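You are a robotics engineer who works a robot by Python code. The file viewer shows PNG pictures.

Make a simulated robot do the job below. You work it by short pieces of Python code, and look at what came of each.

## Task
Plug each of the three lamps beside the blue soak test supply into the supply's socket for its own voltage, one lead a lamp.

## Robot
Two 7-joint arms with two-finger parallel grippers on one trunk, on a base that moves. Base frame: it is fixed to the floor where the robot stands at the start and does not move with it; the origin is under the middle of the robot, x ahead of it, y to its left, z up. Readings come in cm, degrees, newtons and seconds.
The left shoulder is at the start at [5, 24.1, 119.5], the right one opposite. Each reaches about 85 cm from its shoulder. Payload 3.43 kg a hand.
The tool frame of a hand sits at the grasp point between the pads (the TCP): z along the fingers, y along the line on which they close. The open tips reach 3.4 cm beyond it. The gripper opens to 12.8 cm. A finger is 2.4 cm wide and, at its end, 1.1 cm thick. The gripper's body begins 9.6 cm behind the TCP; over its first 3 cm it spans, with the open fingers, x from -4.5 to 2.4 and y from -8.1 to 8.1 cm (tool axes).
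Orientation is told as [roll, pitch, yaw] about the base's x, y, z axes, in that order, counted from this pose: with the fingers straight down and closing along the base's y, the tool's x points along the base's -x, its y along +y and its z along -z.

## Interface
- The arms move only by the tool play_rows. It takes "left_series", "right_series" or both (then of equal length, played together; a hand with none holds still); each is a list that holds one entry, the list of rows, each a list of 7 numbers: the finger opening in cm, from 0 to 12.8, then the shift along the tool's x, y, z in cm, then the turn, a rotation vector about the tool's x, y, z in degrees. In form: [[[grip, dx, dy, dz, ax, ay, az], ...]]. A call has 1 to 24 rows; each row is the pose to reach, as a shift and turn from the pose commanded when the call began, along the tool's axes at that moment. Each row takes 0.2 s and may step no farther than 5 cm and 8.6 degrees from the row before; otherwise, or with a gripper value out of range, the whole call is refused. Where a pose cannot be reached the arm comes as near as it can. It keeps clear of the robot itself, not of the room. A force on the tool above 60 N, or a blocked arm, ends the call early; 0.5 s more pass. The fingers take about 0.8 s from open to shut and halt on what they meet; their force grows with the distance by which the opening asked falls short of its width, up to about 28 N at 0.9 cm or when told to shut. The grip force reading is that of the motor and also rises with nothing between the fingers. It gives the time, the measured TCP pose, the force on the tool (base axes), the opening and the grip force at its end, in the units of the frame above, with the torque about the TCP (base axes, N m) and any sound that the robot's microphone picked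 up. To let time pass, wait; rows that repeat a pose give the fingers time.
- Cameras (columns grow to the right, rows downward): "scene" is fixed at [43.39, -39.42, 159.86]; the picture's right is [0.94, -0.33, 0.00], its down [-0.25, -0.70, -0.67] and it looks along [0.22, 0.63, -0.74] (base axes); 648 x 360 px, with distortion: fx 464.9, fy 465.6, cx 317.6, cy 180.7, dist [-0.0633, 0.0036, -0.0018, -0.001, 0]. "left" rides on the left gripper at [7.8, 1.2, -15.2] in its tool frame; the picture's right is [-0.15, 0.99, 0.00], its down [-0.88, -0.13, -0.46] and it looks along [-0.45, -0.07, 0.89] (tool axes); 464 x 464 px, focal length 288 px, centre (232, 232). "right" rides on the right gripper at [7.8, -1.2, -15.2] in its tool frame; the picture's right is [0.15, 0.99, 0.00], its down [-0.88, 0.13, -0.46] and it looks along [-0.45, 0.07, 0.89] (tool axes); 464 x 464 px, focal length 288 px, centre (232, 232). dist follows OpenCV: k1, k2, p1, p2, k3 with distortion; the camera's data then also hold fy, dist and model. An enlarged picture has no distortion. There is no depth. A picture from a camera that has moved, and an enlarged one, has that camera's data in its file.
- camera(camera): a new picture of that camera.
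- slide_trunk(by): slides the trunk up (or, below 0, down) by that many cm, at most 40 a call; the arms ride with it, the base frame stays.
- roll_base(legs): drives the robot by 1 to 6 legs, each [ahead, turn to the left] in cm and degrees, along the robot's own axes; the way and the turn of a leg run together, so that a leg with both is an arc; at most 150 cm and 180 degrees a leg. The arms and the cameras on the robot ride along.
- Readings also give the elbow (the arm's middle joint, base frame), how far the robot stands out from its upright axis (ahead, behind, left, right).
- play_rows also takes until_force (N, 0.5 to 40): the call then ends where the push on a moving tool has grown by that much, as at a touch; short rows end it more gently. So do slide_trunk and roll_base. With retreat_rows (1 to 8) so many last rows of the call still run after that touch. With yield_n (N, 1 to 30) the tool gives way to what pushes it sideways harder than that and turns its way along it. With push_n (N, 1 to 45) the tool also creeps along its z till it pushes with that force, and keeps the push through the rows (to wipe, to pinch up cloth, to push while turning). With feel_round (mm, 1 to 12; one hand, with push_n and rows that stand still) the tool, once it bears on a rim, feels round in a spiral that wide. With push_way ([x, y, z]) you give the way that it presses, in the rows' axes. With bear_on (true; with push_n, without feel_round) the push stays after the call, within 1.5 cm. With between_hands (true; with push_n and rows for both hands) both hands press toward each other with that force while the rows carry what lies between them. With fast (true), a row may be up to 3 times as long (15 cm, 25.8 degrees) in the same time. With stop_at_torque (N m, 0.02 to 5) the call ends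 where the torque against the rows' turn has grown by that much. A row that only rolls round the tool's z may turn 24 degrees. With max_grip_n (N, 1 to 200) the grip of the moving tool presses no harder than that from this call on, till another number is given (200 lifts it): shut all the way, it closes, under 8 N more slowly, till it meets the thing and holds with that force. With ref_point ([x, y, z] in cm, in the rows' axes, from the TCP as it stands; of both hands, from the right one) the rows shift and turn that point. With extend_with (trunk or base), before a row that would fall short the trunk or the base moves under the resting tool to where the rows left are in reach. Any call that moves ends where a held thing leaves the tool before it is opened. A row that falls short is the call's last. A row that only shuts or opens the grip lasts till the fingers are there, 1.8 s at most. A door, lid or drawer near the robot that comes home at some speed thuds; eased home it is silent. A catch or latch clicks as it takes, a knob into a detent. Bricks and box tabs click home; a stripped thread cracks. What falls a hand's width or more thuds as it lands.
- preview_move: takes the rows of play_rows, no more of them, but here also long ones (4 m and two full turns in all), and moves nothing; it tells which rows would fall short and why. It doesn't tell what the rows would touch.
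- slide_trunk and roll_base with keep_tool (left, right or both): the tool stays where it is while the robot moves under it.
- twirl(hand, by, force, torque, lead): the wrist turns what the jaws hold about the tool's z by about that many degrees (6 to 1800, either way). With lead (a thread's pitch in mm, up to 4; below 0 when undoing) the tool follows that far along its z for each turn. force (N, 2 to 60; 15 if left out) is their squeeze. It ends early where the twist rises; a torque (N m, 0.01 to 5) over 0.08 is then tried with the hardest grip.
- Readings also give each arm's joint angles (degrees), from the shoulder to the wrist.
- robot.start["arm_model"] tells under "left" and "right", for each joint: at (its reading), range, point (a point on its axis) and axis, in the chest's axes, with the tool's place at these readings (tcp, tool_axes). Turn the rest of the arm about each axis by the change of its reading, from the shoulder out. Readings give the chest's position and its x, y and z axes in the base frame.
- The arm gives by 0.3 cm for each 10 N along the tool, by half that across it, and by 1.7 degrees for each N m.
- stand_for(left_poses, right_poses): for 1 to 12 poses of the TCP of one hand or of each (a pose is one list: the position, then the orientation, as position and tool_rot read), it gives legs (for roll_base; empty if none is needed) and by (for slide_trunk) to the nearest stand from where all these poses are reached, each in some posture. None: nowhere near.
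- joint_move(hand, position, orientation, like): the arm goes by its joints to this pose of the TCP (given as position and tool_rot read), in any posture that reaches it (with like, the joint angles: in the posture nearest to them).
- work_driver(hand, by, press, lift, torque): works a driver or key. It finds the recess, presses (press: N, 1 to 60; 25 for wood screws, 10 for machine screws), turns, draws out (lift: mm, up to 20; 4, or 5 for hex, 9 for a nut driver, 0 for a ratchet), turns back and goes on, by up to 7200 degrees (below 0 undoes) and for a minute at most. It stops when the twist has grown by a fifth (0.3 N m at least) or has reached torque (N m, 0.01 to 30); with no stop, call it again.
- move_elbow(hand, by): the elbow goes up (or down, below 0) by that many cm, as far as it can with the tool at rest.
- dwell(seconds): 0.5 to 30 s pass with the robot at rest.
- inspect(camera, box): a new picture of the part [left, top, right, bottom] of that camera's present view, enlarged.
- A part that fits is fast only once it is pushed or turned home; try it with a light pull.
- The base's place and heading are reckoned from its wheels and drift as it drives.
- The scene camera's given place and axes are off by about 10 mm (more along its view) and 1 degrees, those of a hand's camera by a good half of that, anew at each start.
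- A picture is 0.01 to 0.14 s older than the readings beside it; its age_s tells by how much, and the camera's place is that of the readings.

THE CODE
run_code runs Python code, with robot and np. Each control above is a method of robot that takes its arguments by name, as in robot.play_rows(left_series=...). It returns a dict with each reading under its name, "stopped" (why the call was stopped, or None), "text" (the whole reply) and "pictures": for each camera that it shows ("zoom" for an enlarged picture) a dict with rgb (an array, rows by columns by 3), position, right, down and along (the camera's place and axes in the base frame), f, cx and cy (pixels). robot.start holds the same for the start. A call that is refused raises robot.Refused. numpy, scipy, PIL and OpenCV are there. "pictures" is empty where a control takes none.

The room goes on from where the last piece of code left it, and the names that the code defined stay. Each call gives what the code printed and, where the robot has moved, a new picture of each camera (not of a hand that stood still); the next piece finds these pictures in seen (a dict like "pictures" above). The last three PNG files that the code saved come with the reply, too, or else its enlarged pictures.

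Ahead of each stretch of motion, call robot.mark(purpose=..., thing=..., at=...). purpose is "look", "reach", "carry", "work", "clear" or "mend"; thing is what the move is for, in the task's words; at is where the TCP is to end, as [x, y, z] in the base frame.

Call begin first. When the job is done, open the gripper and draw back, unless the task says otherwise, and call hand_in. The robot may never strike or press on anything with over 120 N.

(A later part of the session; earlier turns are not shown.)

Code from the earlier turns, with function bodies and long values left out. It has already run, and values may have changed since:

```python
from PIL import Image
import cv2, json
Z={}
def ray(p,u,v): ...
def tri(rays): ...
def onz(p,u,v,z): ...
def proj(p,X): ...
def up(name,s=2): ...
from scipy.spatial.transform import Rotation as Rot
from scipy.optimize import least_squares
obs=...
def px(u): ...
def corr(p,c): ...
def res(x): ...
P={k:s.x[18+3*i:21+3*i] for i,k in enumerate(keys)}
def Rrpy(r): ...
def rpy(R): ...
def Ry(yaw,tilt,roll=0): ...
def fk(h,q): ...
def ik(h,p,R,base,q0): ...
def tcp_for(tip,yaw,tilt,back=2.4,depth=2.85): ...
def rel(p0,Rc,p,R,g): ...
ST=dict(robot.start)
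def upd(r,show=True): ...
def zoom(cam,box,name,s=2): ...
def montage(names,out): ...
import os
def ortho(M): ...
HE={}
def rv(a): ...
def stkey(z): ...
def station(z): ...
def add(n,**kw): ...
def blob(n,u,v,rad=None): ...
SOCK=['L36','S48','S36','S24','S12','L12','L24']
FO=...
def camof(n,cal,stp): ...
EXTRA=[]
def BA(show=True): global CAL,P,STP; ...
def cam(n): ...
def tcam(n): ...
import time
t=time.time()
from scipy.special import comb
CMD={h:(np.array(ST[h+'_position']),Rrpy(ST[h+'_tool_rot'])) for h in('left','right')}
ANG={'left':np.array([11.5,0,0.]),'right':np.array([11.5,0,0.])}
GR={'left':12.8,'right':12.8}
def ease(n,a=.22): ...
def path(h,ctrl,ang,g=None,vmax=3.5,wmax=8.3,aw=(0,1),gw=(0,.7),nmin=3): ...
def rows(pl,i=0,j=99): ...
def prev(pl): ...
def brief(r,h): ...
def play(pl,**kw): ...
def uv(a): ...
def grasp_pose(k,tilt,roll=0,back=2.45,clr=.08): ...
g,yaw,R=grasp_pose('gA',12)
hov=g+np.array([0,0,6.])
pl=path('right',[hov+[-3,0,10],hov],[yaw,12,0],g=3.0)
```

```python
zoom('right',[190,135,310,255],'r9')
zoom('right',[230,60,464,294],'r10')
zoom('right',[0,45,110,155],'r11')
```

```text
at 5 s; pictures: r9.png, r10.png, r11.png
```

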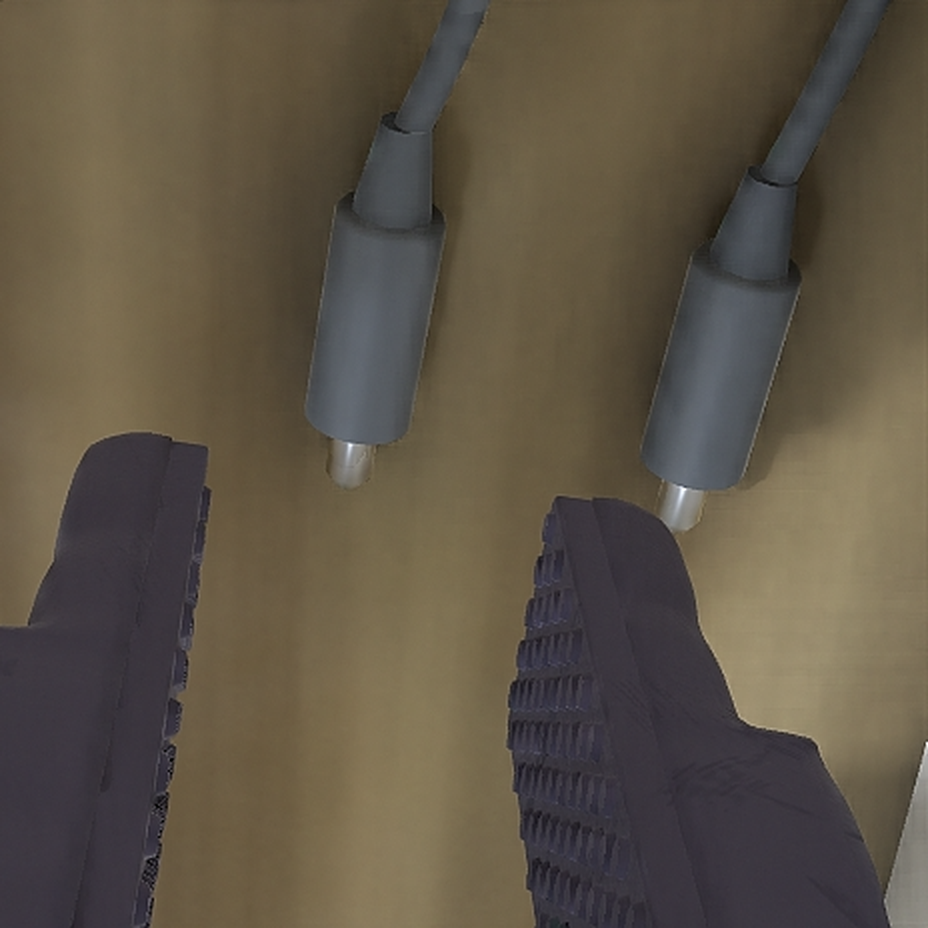

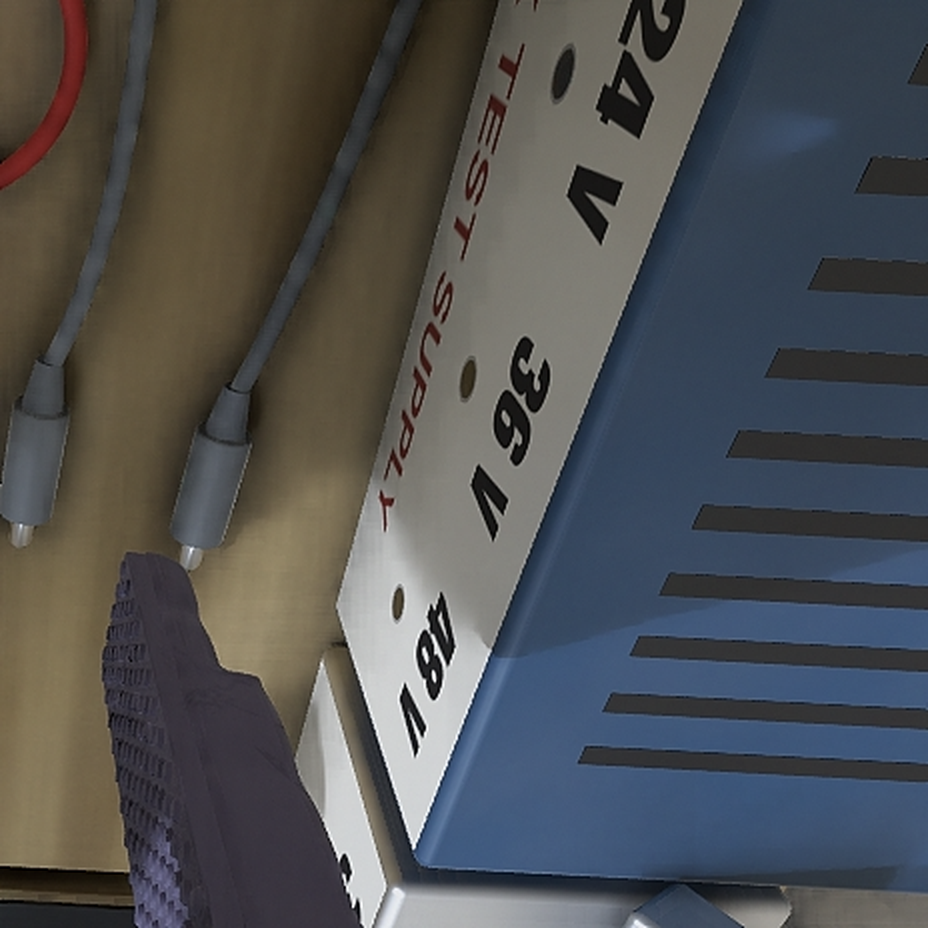

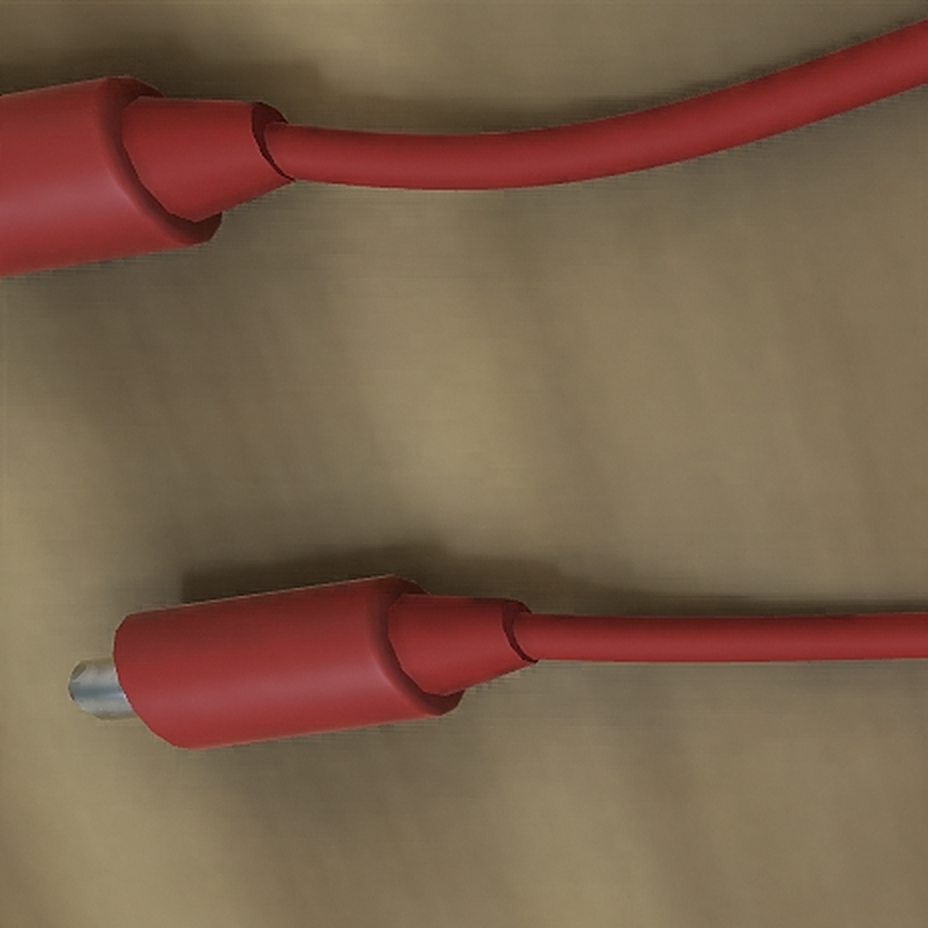

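```python
add('r9',gA_t=(349,482),gB_t=(679,525),gA_e=(408,122),gB_e=(773,176))
add('r10',S24=(564,73),S36=(468.5,379),S48=(398.5,603))
add('r11',rA_e=(521,630),rB_e=(274,141),rA_t=(79,692))
FO+=[('r9',1,-1,2.97,208,446),('r9',1,1,2.97,555,496)]
BA()
g,yaw,R=grasp_pose('gA',12);print(g,yaw,STP[stkey(Z['r9'])][0])
c=cam('r9');zt=CAL['zt']+.6
q=[onz(c,u/2,v/2,zt) for u,v in[(305,413),(409,428),(335,208),(444,222)]]
print('dia',np.linalg.norm(q[0]-q[1]),np.linalg.norm(q[2]-q[3]),'front',np.linalg.norm((q[0]+q[1])/2-P['gA_t']),'rear',np.linalg.norm((q[2]+q[3])/2-P['gA_t']),np.linalg.norm(P['gA_e']-P['gA_t']))
```

```text
cost 58.8 199 {'scene': [-1.37, -2.17, 2.31, 0.39, -0.73, -0.9], 'left': [-0.03, -0.27, 0.22, 0.25, -0.34, -0.58], 'right': [0.26, -0.13, -0.31, 0.52, -0.22, 0.14], 'ep': [0.03, -0.0, 0.01], 'fg': [-0.02, 0.07], 'zt': 82.06} sd zt 0.12
rA_t [49.49  4.61 82.64] [0.06 0.06 0.12]
rB_t [48.79  8.53 82.65] [0.06 0.06 0.12]
tA_t [46.88 14.16 82.66] [0.06 0.06 0.12]
tB_t [46.15 18.13 82.63] [0.07 0.06 0.12]
gA_t [67.73 -0.92 82.66] [0.07 0.07 0.12]
gB_t [71.68 -1.31 82.64] [0.07 0.07 0.12]
rA_e [53.96  5.37 82.64] [0.06 0.06 0.12]
rB_e [53.26  9.28 82.67] [0.06 0.06 0.11]
tA_e [51.34 14.87 82.65] [0.07 0.06 0.12]
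tB_e [50.63 18.86 82.71] [0.07 0.06 0.12]
gA_e [68.17  3.59 82.65] [0.07 0.06 0.12]
gB_e [72.07  3.2  82.67] [0.08 0.07 0.12]
L36 [75.4  -7.6  85.98] [0.08 0.08 0.12]
S48 [75.39  0.29 85.99] [0.08 0.07 0.12]
S36 [75.4   5.09 85.99] [0.08 0.07 0.12]
S24 [75.4   9.89 85.99] [0.08 0.07 0.12]
S12 [75.39 14.69 85.99] [0.08 0.07 0.12]
L12 [75.39 22.58 85.99] [0.09 0.08 0.12]
L24 [75.39 32.17 85.99] [0.11 0.09 0.12]
bad []
[68.02735103  2.16114355 85.71182042] -95.59397551937731 [67.99053355  2.18047525 91.54795675]
dia 1.2183422594168751 1.1925660790256885 front 0.8539080869304435 rear 3.4520116980203466 4.529814951237984
at 5 s; pictures: none, as the robot has not moved
```

```python
def descend(h,g,ang,grip,tail=(.5,.35,.24,.15,.07,0),**kw):
    g=np.array(g);pl=path(h,[g+[0,0,.75]],ang,g=grip,vmax=1.2)
    for t in tail:
        pl['ps'].append(g+[0,0,t]);pl['Rs'].append(Ry(*ang));pl['gs'].append(grip)
    return play(pl,**kw)
g,yaw,R=grasp_pose('gA',12,back=2.4,clr=0.03)
r=descend('right',g,[yaw,12,0],2.6,until_force=2.5)
zoom('right',[180,160,300,280],'r12')
```

```text
clock: 8.9
right_position: [68.11, 1.99, 85.71]
right_tool_rot: [0.1, -12.1, -95.7]
right_force: [0.2, 0.6, 0.1]
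right_ft_torque: [-0.02, -0.01, 0.01]
right_gripper_width: 2.7
right_finger_force: 0.1
right_joint angles: [86.9, 6.8, -107.9, 55.9, -87.3, 84.2, -23.3]
right_elbow: [52.26, -16.92, 117.09]
right joints allow a turn about the tool's z of: [200.0, -140.0]
robot x, y, heading: [12.27, 1.21, 11.4]
chest position: [12.01, 1.15, 119.41]
stopped: None
cmd [68.02  2.1  85.66] [  0.  -12.  -95.6]
at 9 s; pictures: scene, right, r12.png
```

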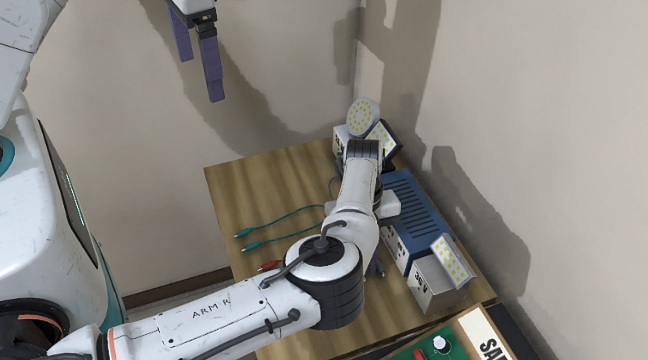

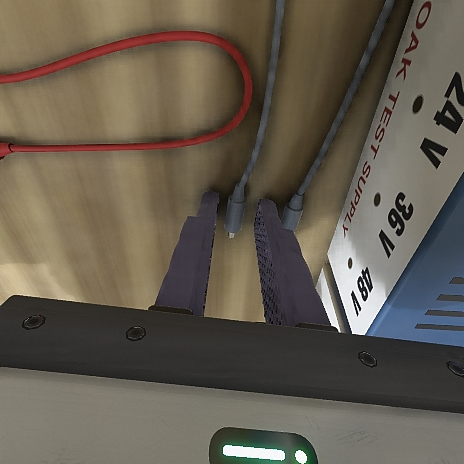

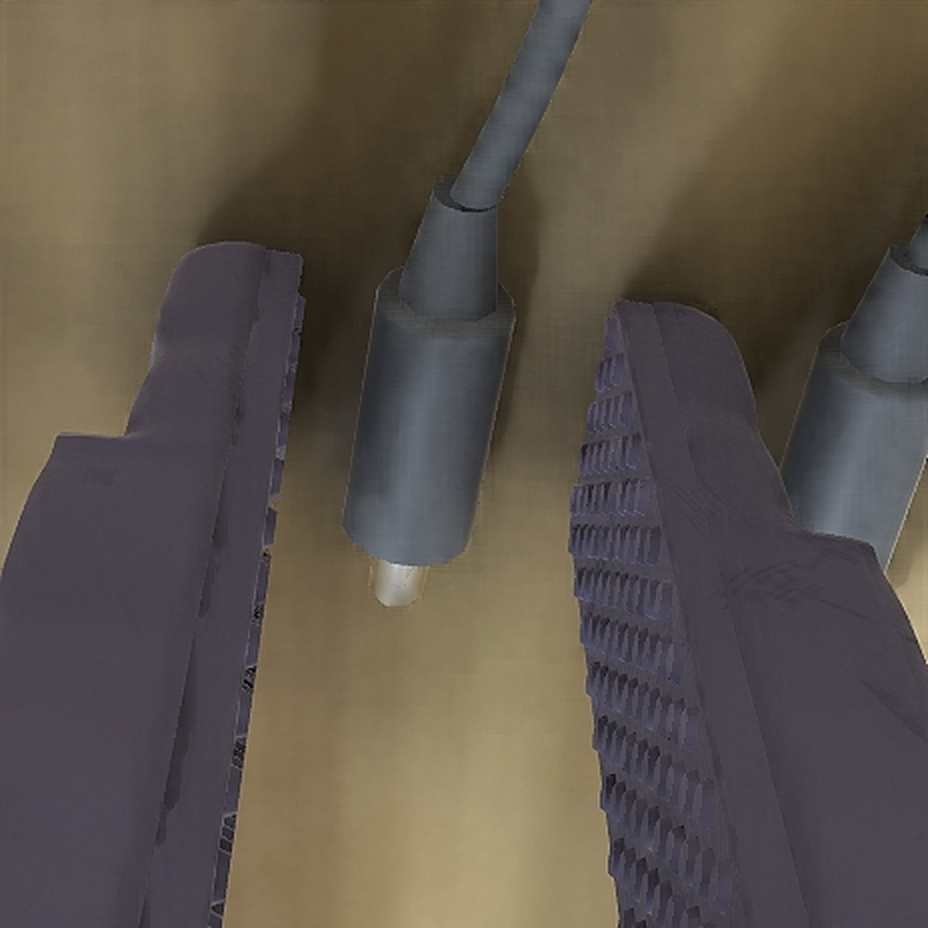

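```python
def autosock(h,ks,tag,size=78,show=False):
    out=[]
    for k in ks:
        z0=robot.camera(camera=h)['pictures'][h];z0.update(cam=h,ep=1,tp=np.array(ST[h+'_position']),tR=Rrpy(ST[h+'_tool_rot']));Z['tmp']=z0
        u,v=proj(cam('tmp'),P[k]);x0=np.clip(u-size/2,0,464-size);y0=np.clip(v-size/2,0,464-size)
        n=tag+k;zoom(h,[x0,y0,x0+size,y0+size],n,1)
        c=cam(n);u,v=proj(c,P[k]);rad=int(c['f']/((P[k]-c['position'])@c['along'])*.6)
        b=blob(n,2*u,2*v,rad);print(k,'pred',round(2*u),round(2*v),'got',b)
        add(n,**{k:b});im=Z[n]['rgb'].copy();cv2.drawMarker(im,(int(b[0]/2),int(b[1]/2)),(0,255,0),markerSize=8);Image.fromarray(im).save(n+'.png');out.append(n)
    montage(out,tag+'m.png')
    for n in out:os.remove(n+'.png')
add('r12',gA_t=(396,598),gA_e=(466,196))
autosock('right',['S24','S36','S48'],'r13')
BA()
def intool(n,X):
    p,R=STP.get(stkey(Z[n]),station(Z[n]));return R.T@(X-p)
print(STP[stkey(Z['r12'])][0],intool('r12',P['gA_t']),intool('r12',P['gA_e']))
```

```text
S24 pred 462 460 got (np.float64(508.7), np.float64(469.5))
S36 pred 468 460 got (np.float64(502.2), np.float64(472.5))
S48 pred 463 467 got (np.float64(489.7), np.float64(480.2))
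cost 840.4 209 {'scene': [0.18, -0.34, 0.38, 0.13, -0.34, -0.47], 'left': [-0.14, -0.23, 0.15, 0.16, -0.09, -0.41], 'right': [0.13, -0.25, -0.16, 0.21, -0.06, 0.05], 'ep': [0.19, -0.15, -0.1], 'fg': [-0.03, 0.05], 'zt': 82.65} sd zt 0.18
rA_t [49.58  4.61 82.66] [0.06 0.07 0.11]
rB_t [48.86  8.53 82.71] [0.07 0.07 0.12]
tA_t [46.96 14.14 82.68] [0.07 0.07 0.12]
tB_t [46.23 18.1  82.62] [0.08 0.07 0.13]
gA_t [67.72 -0.88 82.69] [0.06 0.07 0.12]
gB_t [71.63 -1.26 82.7 ] [0.07 0.08 0.13]
rA_e [54.02  5.38 82.7 ] [0.06 0.07 0.11]
rB_e [53.32  9.26 82.72] [0.06 0.07 0.11]
tA_e [51.41 14.85 82.68] [0.07 0.07 0.14]
tB_e [50.7  18.84 82.77] [0.08 0.07 0.14]
gA_e [68.13  3.61 82.71] [0.06 0.07 0.12]
gB_e [72.02  3.22 82.73] [0.07 0.07 0.12]
L36 [75.28 -7.5  86.03] [0.08 0.08 0.12]
S48 [75.3   0.33 86.03] [0.07 0.08 0.11]
S36 [75.32  5.08 86.  ] [0.07 0.08 0.12]
S24 [75.33  9.86 85.99] [0.07 0.07 0.12]
S12 [75.34 14.65 85.98] [0.08 0.08 0.12]
L12 [75.37 22.52 85.98] [0.09 0.08 0.12]
L24 [75.4  32.1  85.98] [0.1  0.1  0.12]
bad [('rA_t', 's1', array([-15.9,   6.7])), ('rB_t', 's1', array([-17.7,   3.1])), ('tA_t', 's1', array([-18.7,   0.2])), ('tB_t', 's1', array([-18.3,  -1.9])), ('gA_t', 's3', array([-0. ,  4.9])), ('gB_t', 's3', array([2.1, 3.5])), ('rA_e', 's1', array([-13.2,   1.8])), ('rB_e', 's1', array([-14.3,  -0.6])), ('tA_e', 's1', array([-15.8,  -3.2])), ('tB_e', 's1', array([-15.6,  -6.7])), ('gA_e', 's3', array([-4.5,  1.7])), ('L36', 's3', array([ 4.1, 11.8])), ('S48', 's3', array([2.7, 2.9])), ('S48', 'r13S48', array([-5.4, -0.3])), ('S36', 'r13S36', array([-5.7, -0.1])), ('S24', 's3', array([ 1.6, -4. ])), ('S24', 'r13S24', array([-6.3,  0.3])), ('S12', 's2', array([  1.6, -11. ])), ('L12', 's2', array([  0.8, -19.2])), ('L24', 's2', array([  0.2, -27.2])), ('Sbot',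 's3', array([1.5, 3.8])), ('L36botR', 's3', array([2.4, 7.8])), ('L36botL', 's3', array([2. , 3.2])), ('L36topR', 's3', array([4.1, 6. ])), ('L24botL', 's2', array([  0.2, -11.6])), ('L24botR', 's2', array([ 0.1, -8. ]))]
[68.13266472  2.07156327 85.75809672] [-2.27204281 -0.12912775  3.6233719 ] [ 2.13690938 -0.16079734  2.6586686 ]
at 9 s; pictures: r13m.png
```

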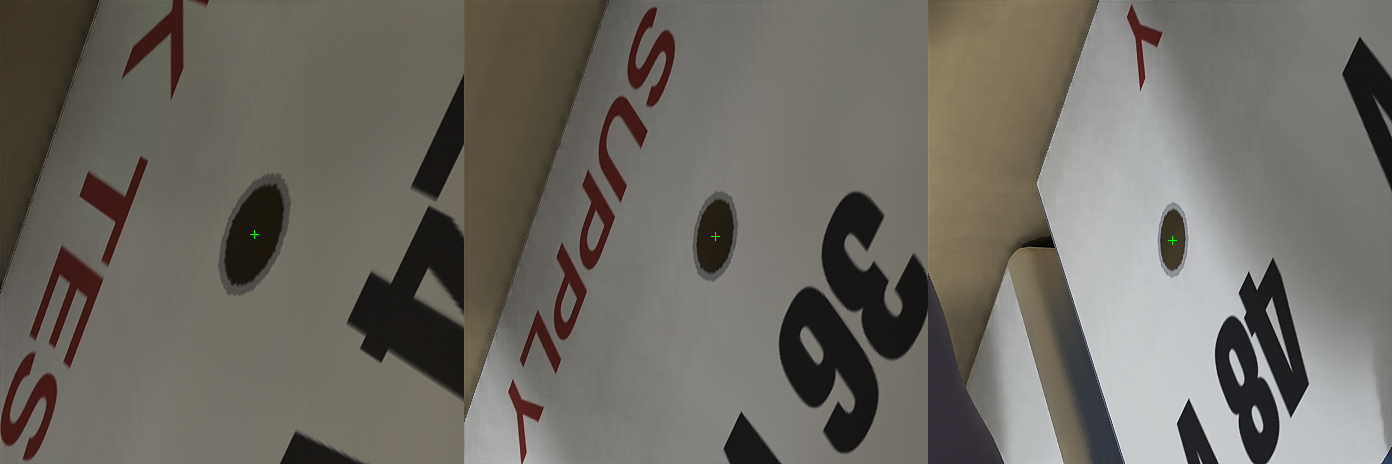

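```python
import scipy.optimize as so
def least_squares(f,x0,**kw):
    if kw.get('loss')=='soft_l1':
        x0=so.least_squares(f,x0,method='lm',max_nfev=8*len(x0),xtol=1e-6,ftol=1e-4).x;kw['max_nfev']=8
    return so.least_squares(f,x0,**kw)
BA()
print(STP[stkey(Z['r12'])][0],station(Z['r12'])[0],intool('r12',P['gA_t']),intool('r12',P['gA_e']))
```

```text
cost 60.2 209 {'scene': [-1.38, -2.16, 2.32, 0.39, -0.76, -0.89], 'left': [-0.02, -0.27, 0.23, 0.26, -0.39, -0.59], 'right': [0.28, -0.13, -0.3, 0.53, -0.27, 0.14], 'ep': [0.04, 0.0, 0.0], 'fg': [-0.02, 0.07], 'zt': 82.08} sd zt 0.1
rA_t [49.54  4.61 82.66] [0.05 0.05 0.1 ]
rB_t [48.83  8.53 82.67] [0.05 0.06 0.11]
tA_t [46.93 14.16 82.68] [0.06 0.06 0.11]
tB_t [46.19 18.12 82.65] [0.06 0.06 0.11]
gA_t [67.77 -0.92 82.68] [0.06 0.06 0.1 ]
gB_t [71.73 -1.31 82.66] [0.06 0.07 0.11]
rA_e [54.    5.37 82.66] [0.05 0.05 0.1 ]
rB_e [53.3   9.28 82.69] [0.05 0.05 0.1 ]
tA_e [51.39 14.87 82.67] [0.06 0.06 0.11]
tB_e [50.68 18.86 82.73] [0.06 0.06 0.11]
gA_e [68.21  3.59 82.68] [0.06 0.06 0.1 ]
gB_e [72.12  3.2  82.69] [0.06 0.06 0.11]
L36 [75.45 -7.59 86.01] [0.07 0.07 0.1 ]
S48 [75.44  0.29 86.02] [0.06 0.07 0.1 ]
S36 [75.44  5.09 86.02] [0.06 0.07 0.1 ]
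S24 [75.44  9.89 86.02] [0.07 0.06 0.11]
S12 [75.43 14.69 86.02] [0.07 0.07 0.11]
L12 [75.43 22.58 86.02] [0.08 0.07 0.11]
L24 [75.43 32.17 86.02] [0.1  0.08 0.11]
bad []
[68.15674957  2.00019512 85.71817569] [68.22852368  2.0001159  85.76972178] [-2.24140475 -0.09806848  3.58567406] [ 2.1869609  -0.11484779  2.64381421]
at 9 s; pictures: none, as the robot has not moved
```

```python
def shift(h,ds,gs=None,**kw):
    p,R=CMD[h];gs=gs or [GR[h]]*len(ds)
    return play(dict(h=h,ps=[p+np.array(d,float) for d in ds],Rs=[R]*len(ds),gs=gs,ang=ANG[h]),**kw)
r=shift('right',[[-.05,0,-.08]]*2,[0,0])
zoom('right',[180,160,300,280],'r14')
```

```text
clock: 9.9
right_position: [67.96, 2.17, 85.54]
right_tool_rot: [0.0, -12.1, -95.7]
right_force: [-1.8, 0.4, 2.5]
right_ft_torque: [0.02, 0.03, 0.01]
right_gripper_width: 1.08
right_finger_force: 27.9
right_joint angles: [86.8, 6.8, -107.9, 56.1, -87.3, 84.2, -23.2]
right_elbow: [52.26, -16.92, 117.09]
right joints allow a turn about the tool's z of: [200.0, -140.0]
robot x, y, heading: [12.27, 1.21, 11.4]
chest position: [11.98, 1.15, 119.41]
stopped: None
cmd [67.97  2.1  85.58] [  0.  -12.  -95.6]
at 10 s; pictures: scene, right, r14.png
```

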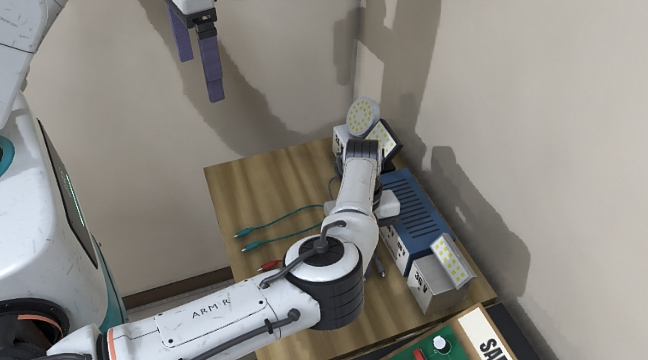

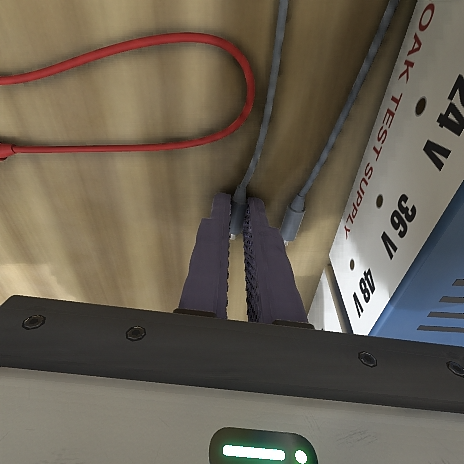

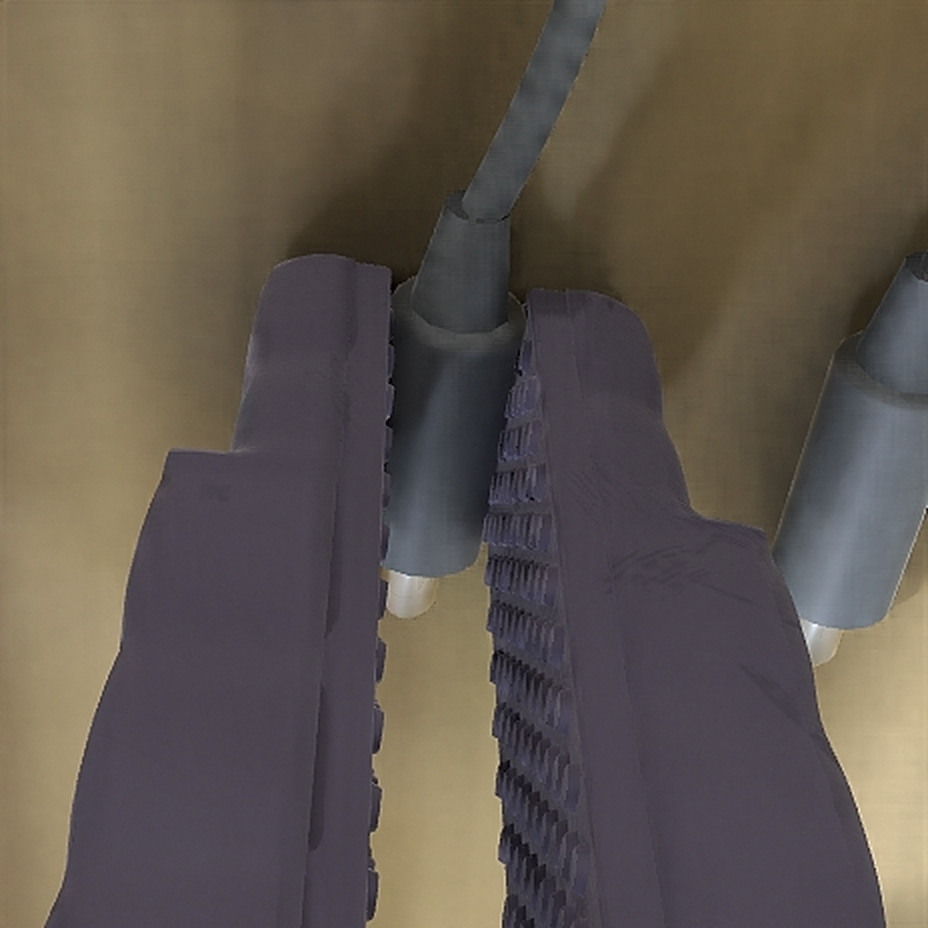

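```python
def ony(c,u,v,y,ax=1):
    o,d=ray(c,u/2,v/2);return o+d*(y-o[ax])/d[ax]
X,e=tri([ray(cam('s3'),828/2,255/2),ray(cam('r6'),356/2,727/2)]);print('36 head low',X,e,'top',ony(cam('s3'),915,171,X[1]))
X,e=tri([ray(cam('s2'),608/2,343/2),ray(cam('l7'),320/2,657/2)]);print('12 head low',X,e,'top',ony(cam('s2'),808,116,X[1]))
def inhand(n,t,e,tilt,Lp=4.53):
    c=tcam(n);o,d1=ray(c,t[0]/2,t[1]/2);_,d2=ray(c,e[0]/2,e[1]/2)
    ax=np.array([-np.cos(np.radians(tilt)),0,np.sin(np.radians(tilt))])
    s=np.linalg.lstsq(np.c_[d1,-d2],ax*Lp,rcond=None)[0]
    return o+s[0]*d1,o+s[1]*d2
print(inhand('r14',(409,609),(478,207),12))
c=cam('r14');T=intool('r14',ony(c,409,609,82.68,2));E=intool('r14',ony(c,478,207,82.68,2));print(T,E,station(Z['r14'])[0])
```

```text
36 head low [79.40767885 -2.68089794 91.13263658] [0.020079157517534973, 0.020079157517527008] top [81.62848012 -2.68089794 94.30616277]
12 head low [78.02602038 18.18417652 91.4165773 ] [0.015574436814337048, 0.015574436814338467] top [82.67398712 18.18417652 97.73347161]
(array([-2.31813721,  0.04486957,  3.55176969]), array([ 2.11309154, -0.00573156,  2.61369904]))
[-2.28974962  0.0410951   3.49944148] [ 2.13246683 -0.01007258  2.55429138] [68.00540287  2.05641633 85.62356876]
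at 10 s; pictures: none, as the robot has not moved
```

```python
for k in('gA_t','gA_e'):pass
T=np.array([-2.30,0.02,3.52]);Ri=Ry(0,12)
pre=P['L36']-[1.2,0,0]-Ri@T;p0=CMD['right'][0]
pl=path('right',[p0+[0,-1,3.5],pre+[-4,0,.5],pre],[0,12,0],aw=(.04,1))
if prev(pl):
    robot.mark(purpose='carry',thing='grey lead, plug to the 36 V lamp',at=(pre+[2.1,0,0]).tolist());r=play(pl)
    zoom('right',[180,160,300,280],'r15')
```

```text
15 rows; every row is in reach
clock: 13.4
right_position: [71.39, -7.77, 89.02]
right_tool_rot: [-0.2, -12.3, -0.1]
right_force: [0.4, -0.9, -1.0]
right_ft_torque: [0.03, 0.04, 0.03]
right_gripper_width: 1.08
right_finger_force: 27.9
right_joint angles: [94.9, 34.6, -110.7, 86.3, -96.4, 67.0, -114.3]
right_elbow: [51.02, -31.92, 120.93]
right joints allow a turn about the tool's z of: [290.0, -50.0]
robot x, y, heading: [12.27, 1.21, 11.4]
chest position: [12.0, 1.15, 119.37]
stopped: None
cmd [71.27 -7.61 88.98] [  0. -12.   0.]
at 13 s; pictures: scene, right, r15.png
```

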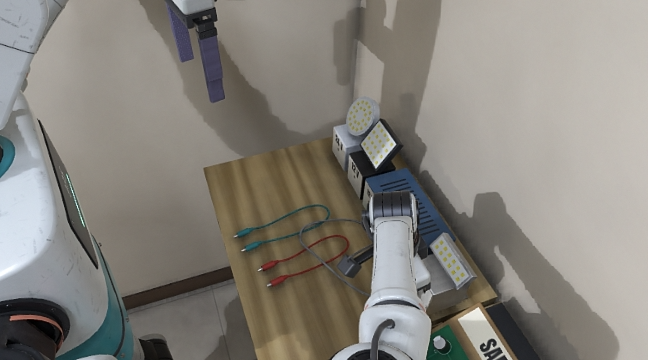

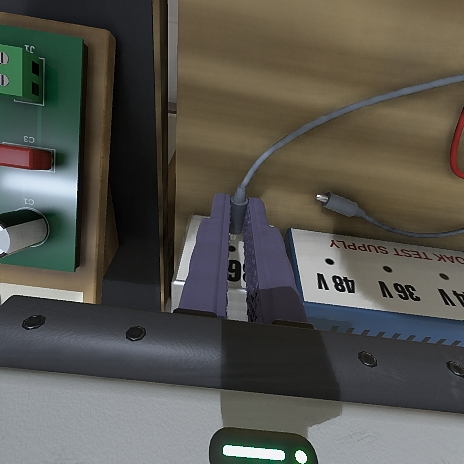

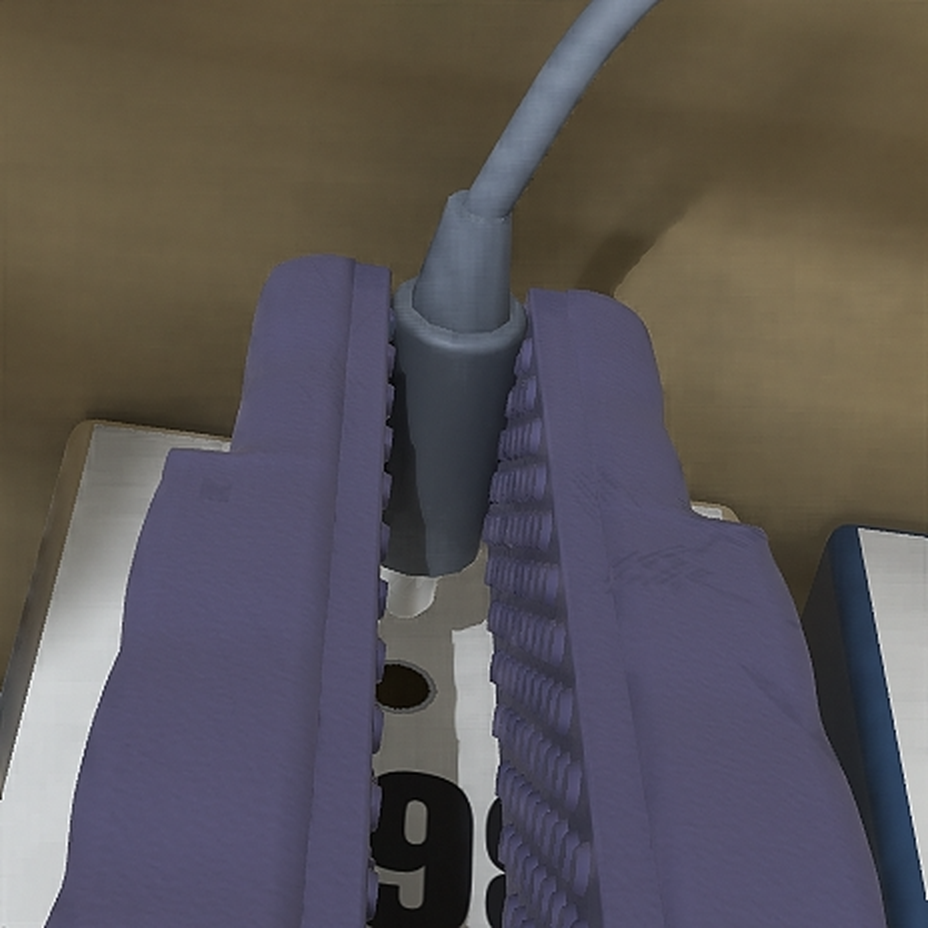

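```python
autosock('right',['S48','S36','S24'],'r16')
zoom('right',[205,210,265,270],'r17')
add('r15',L36=(401,686))
BA(False)
print({k:P[k].round(2) for k in SOCK},CAL['zt'],CAL['right'].round(2))
p,R=STP[stkey(Z['r15'])];print(p,rpy(R))
c=cam('r14');T=intool('r14',ony(c,409,609,CAL['zt']+.6,2));print(T,inhand('r15',(409,609),(479,206),12))
print('tip',p+R@T,'offset',P['L36']-(p+R@T))
def overlay(n,k,T,out='ov.png'):
    c=cam(n);im=np.array(Image.fromarray(Z[n]['rgb']).resize((928,928),Image.LANCZOS))
    for rad in(.28,.35):
        for a in np.linspace(0,6.28,24):
            u=2*proj(c,P[k]+rad*np.array([0,np.cos(a),np.sin(a)]));cv2.circle(im,(int(u[0]),int(u[1])),1,(0,255,0),-1)
    tc=tcam(n);tl=np.radians(ANG[Z[n]['cam']][1]);ax=np.array([-np.cos(tl),0,np.sin(tl)]);nz=np.array([np.sin(tl),0,np.cos(tl)])
    for s,rad in((0,.12),(-.2,.25),(-.9,.6),(-3.5,.6),(-4.53,.28)):
        for a in np.linspace(0,6.28,24):
            u=2*proj(tc,T+s*ax+rad*(np.cos(a)*nz+np.sin(a)*np.array([0,1,0])));cv2.circle(im,(int(u[0]),int(u[1])),1,(255,0,0),-1)
    Image.fromarray(im).save(out)
overlay('r17','L36',T)
```

```text
S48 pred 459 461 got (np.float64(447.9), np.float64(459.9))
S36 pred 459 468 got (np.float64(446.7), np.float64(466.7))
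S24 pred 708 461 got (np.float64(691.5), np.float64(459.5))
{'L36': array([75.47, -7.6 , 85.98]), 'S48': array([75.47,  0.29, 86.  ]), 'S36': array([75.47,  5.09, 85.99]), 'S24': array([75.47,  9.9 , 85.99]), 'S12': array([75.46, 14.7 , 85.99]), 'L12': array([75.46, 22.6 , 86.  ]), 'L24': array([75.46, 32.2 , 85.99])} 82.05596568097216 [ 0.29 -0.13 -0.32  0.52 -0.27  0.12]
[71.29989214 -7.70126497 89.08686244] [ -0.19608301 -12.26065843  -0.06426413]
[-2.30681451  0.04593399  3.52767097] (array([-2.28063968,  0.04244338,  3.47942083]), array([ 2.15063116, -0.00263067,  2.54098396]))
tip [74.30329132 -7.67077261 86.12939238] offset [ 1.16428131  0.07151161 -0.14460874]
at 13 s; pictures: r16m.png, r17.png, ov.png
```

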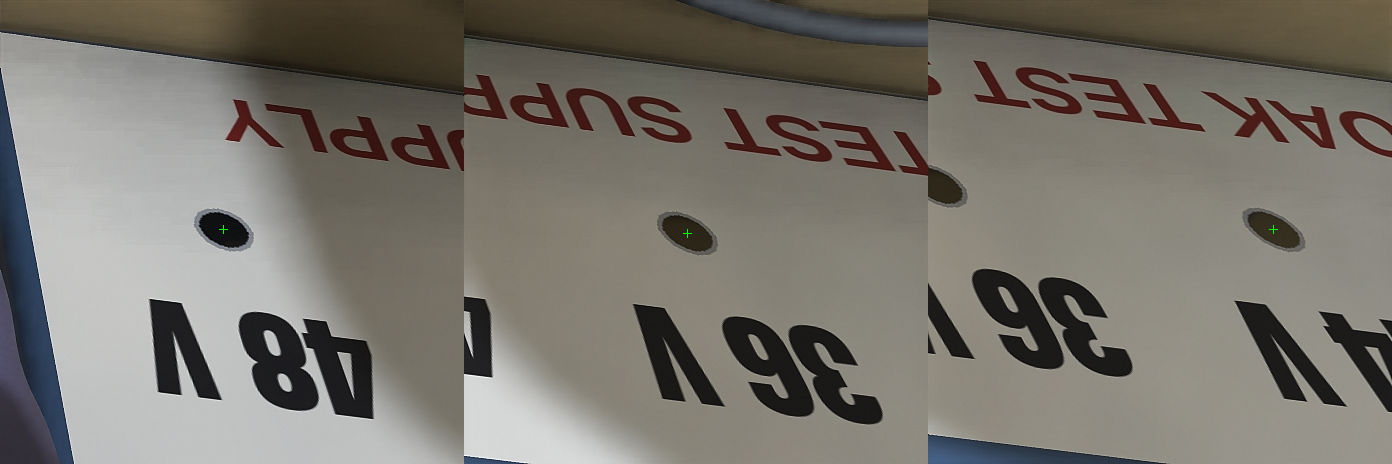

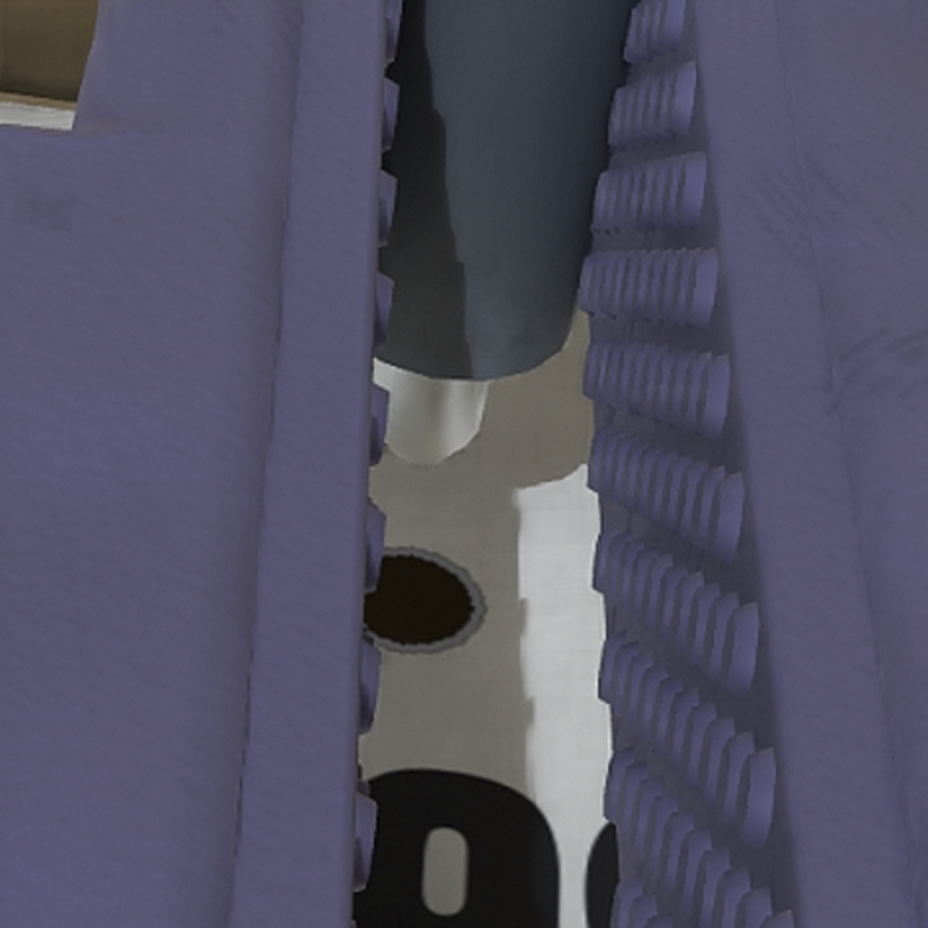

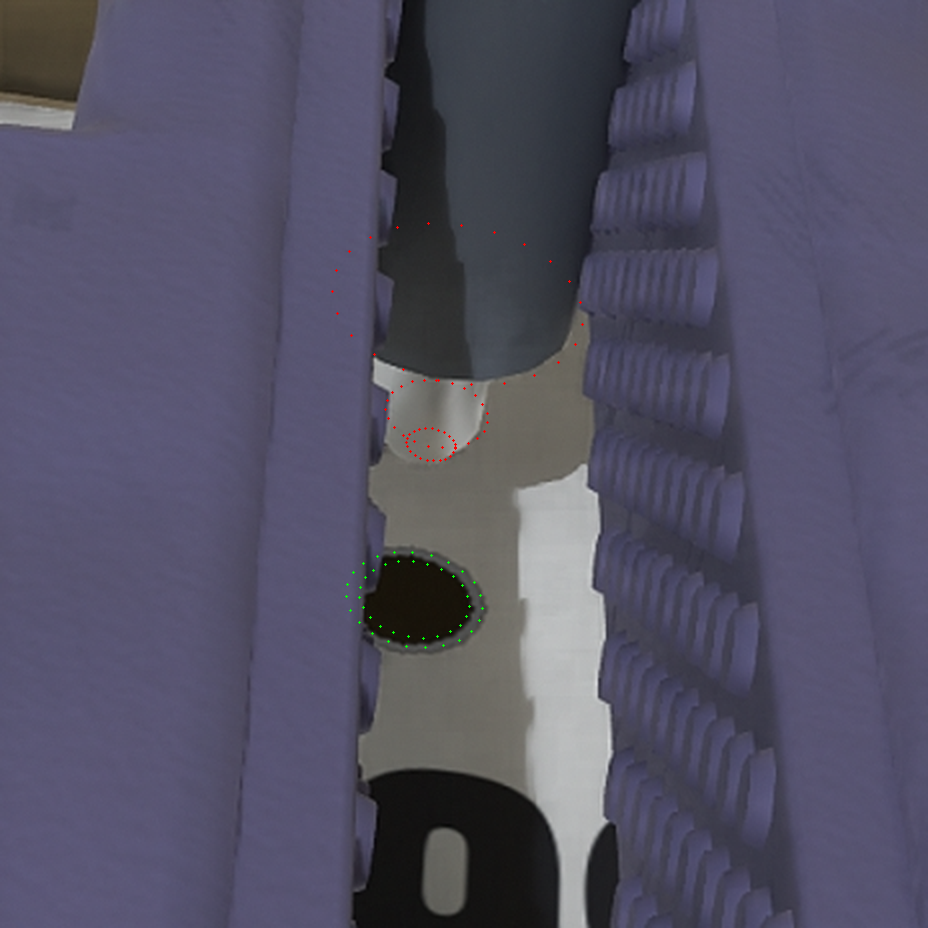

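```python
def insert(h,off,extra=.22,F=15):
    gap=off[0];xs=[gap*.3,gap*.6,gap*.82,gap]+list(gap+np.linspace(0,.9+extra,10)[1:])
    ds=[[x,off[1]*min(1,(i+1)/2),off[2]*min(1,(i+1)/2)] for i,x in enumerate(xs)]
    return shift(h,ds,until_force=F)
off=P['L36']-(p+R@T)
robot.mark(purpose='work',thing='grey lead, plug into the 36 V lamp',at=(CMD['right'][0]+off+[.9,0,0]).tolist())
r=insert('right',off)
zoom('right',[180,160,300,280],'r18')
```

```text
clock: 16.5
right_position: [73.12, -7.68, 88.89]
right_tool_rot: [-0.2, -11.9, -0.2]
right_force: [-10.1, -1.3, 5.7]
right_ft_torque: [-0.02, 0.13, -0.04]
right_gripper_width: 1.08
right_finger_force: 28.2
right_joint angles: [94.3, 32.1, -110.9, 79.9, -93.8, 66.5, -118.5]
right_elbow: [51.25, -30.55, 120.74]
right joints allow a turn about the tool's z of: [290.0, -50.0]
robot x, y, heading: [12.5, 1.39, 11.3]
chest position: [11.9, 1.23, 119.38]
stopped: None
cmd [73.55 -7.54 88.83] [  0. -12.   0.]
at 16 s; pictures: scene, right, r18.png
```

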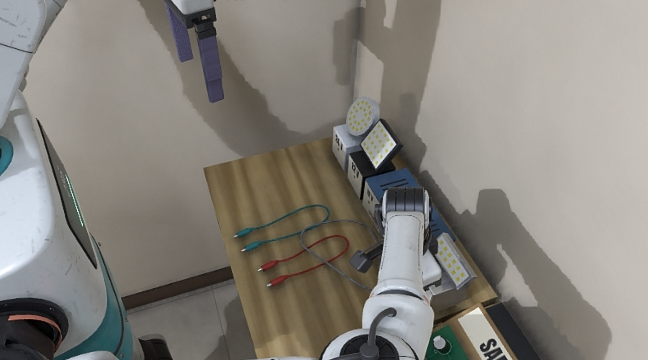

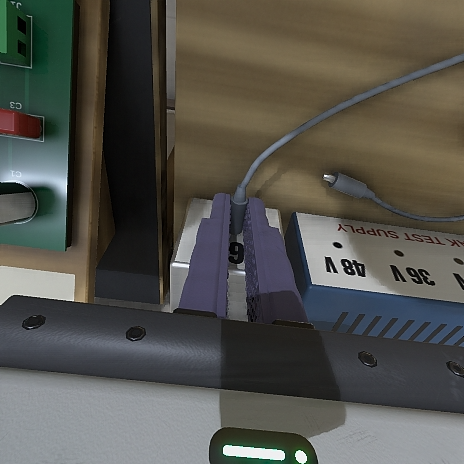

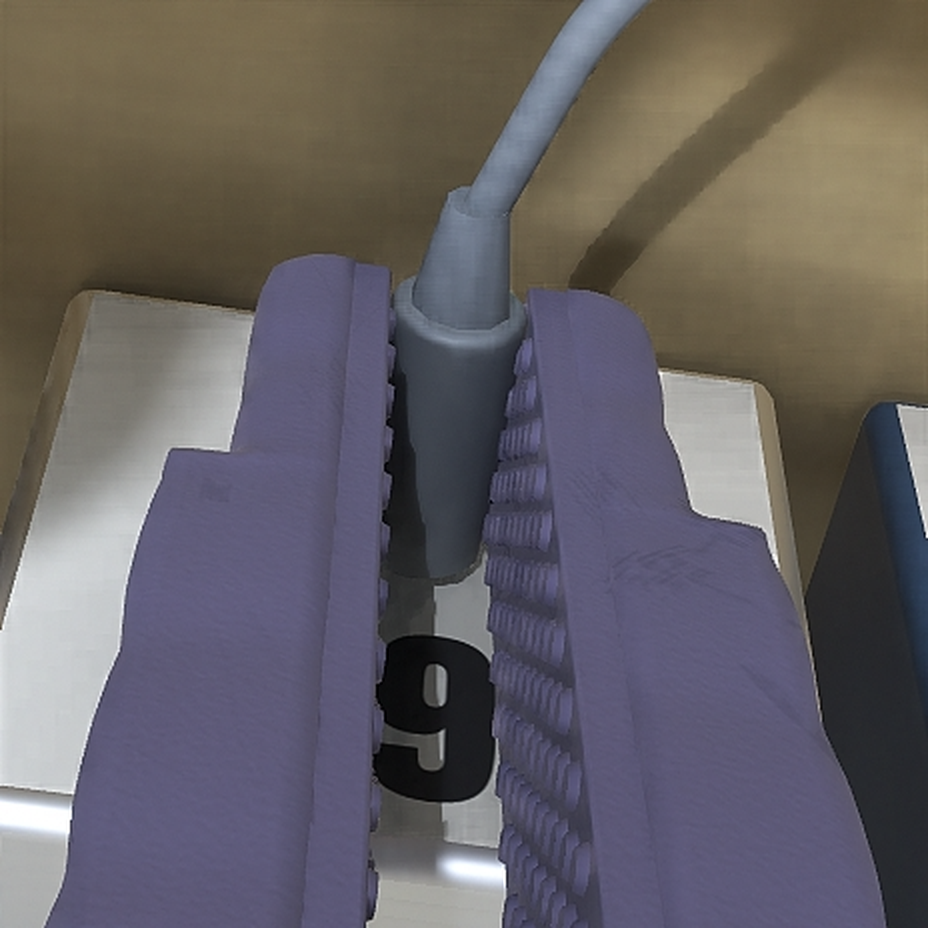

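```python
def locate(n):
    z=Z[n];key=stkey(z);p0,R0_=station(z)
    O=[(k,m,u,v) for k in obs for m,u,v in obs[k] if Z[m]['cam']==z['cam'] and stkey(Z[m])==key]
    def f(x):
        st=(p0+x[:3],rv(x[3:])@R0_);r=list(x/np.array([.1,.1,.07,.08,.08,.08]))
        for k,m,u,v in O:r+=list((proj(camof(m,CAL,st),P[k])-np.array([u,v])/2)/.8)
        return r
    x=so.least_squares(f,np.zeros(6)).x;STP[key]=(p0+x[:3],rv(x[3:])@R0_);return STP[key]
autosock('right',['S48','S36'],'r19')
p,R=locate('r18');print(p,station(Z['r18'])[0],rpy(R),'depth',p+R@(T+[.03,0,0])-P['L36'])
zoom('right',[205,200,265,260],'r20');overlay('r20','L36',T)
zoom('left',[10,235,87,312],'l9')
```

```text
S48 pred 461 467 got (np.float64(459.8), np.float64(466.8))
S36 pred 464 469 got (np.float64(463.0), np.float64(468.6))
[73.17691452 -7.6112543  89.00017713] [73.16932237 -7.62507054 89.00695811] [ -0.25569058 -11.86655737  -0.17878234] depth [0.66301936 0.00898119 0.03113374]
at 16 s; pictures: r20.png, ov.png, l9.png
```

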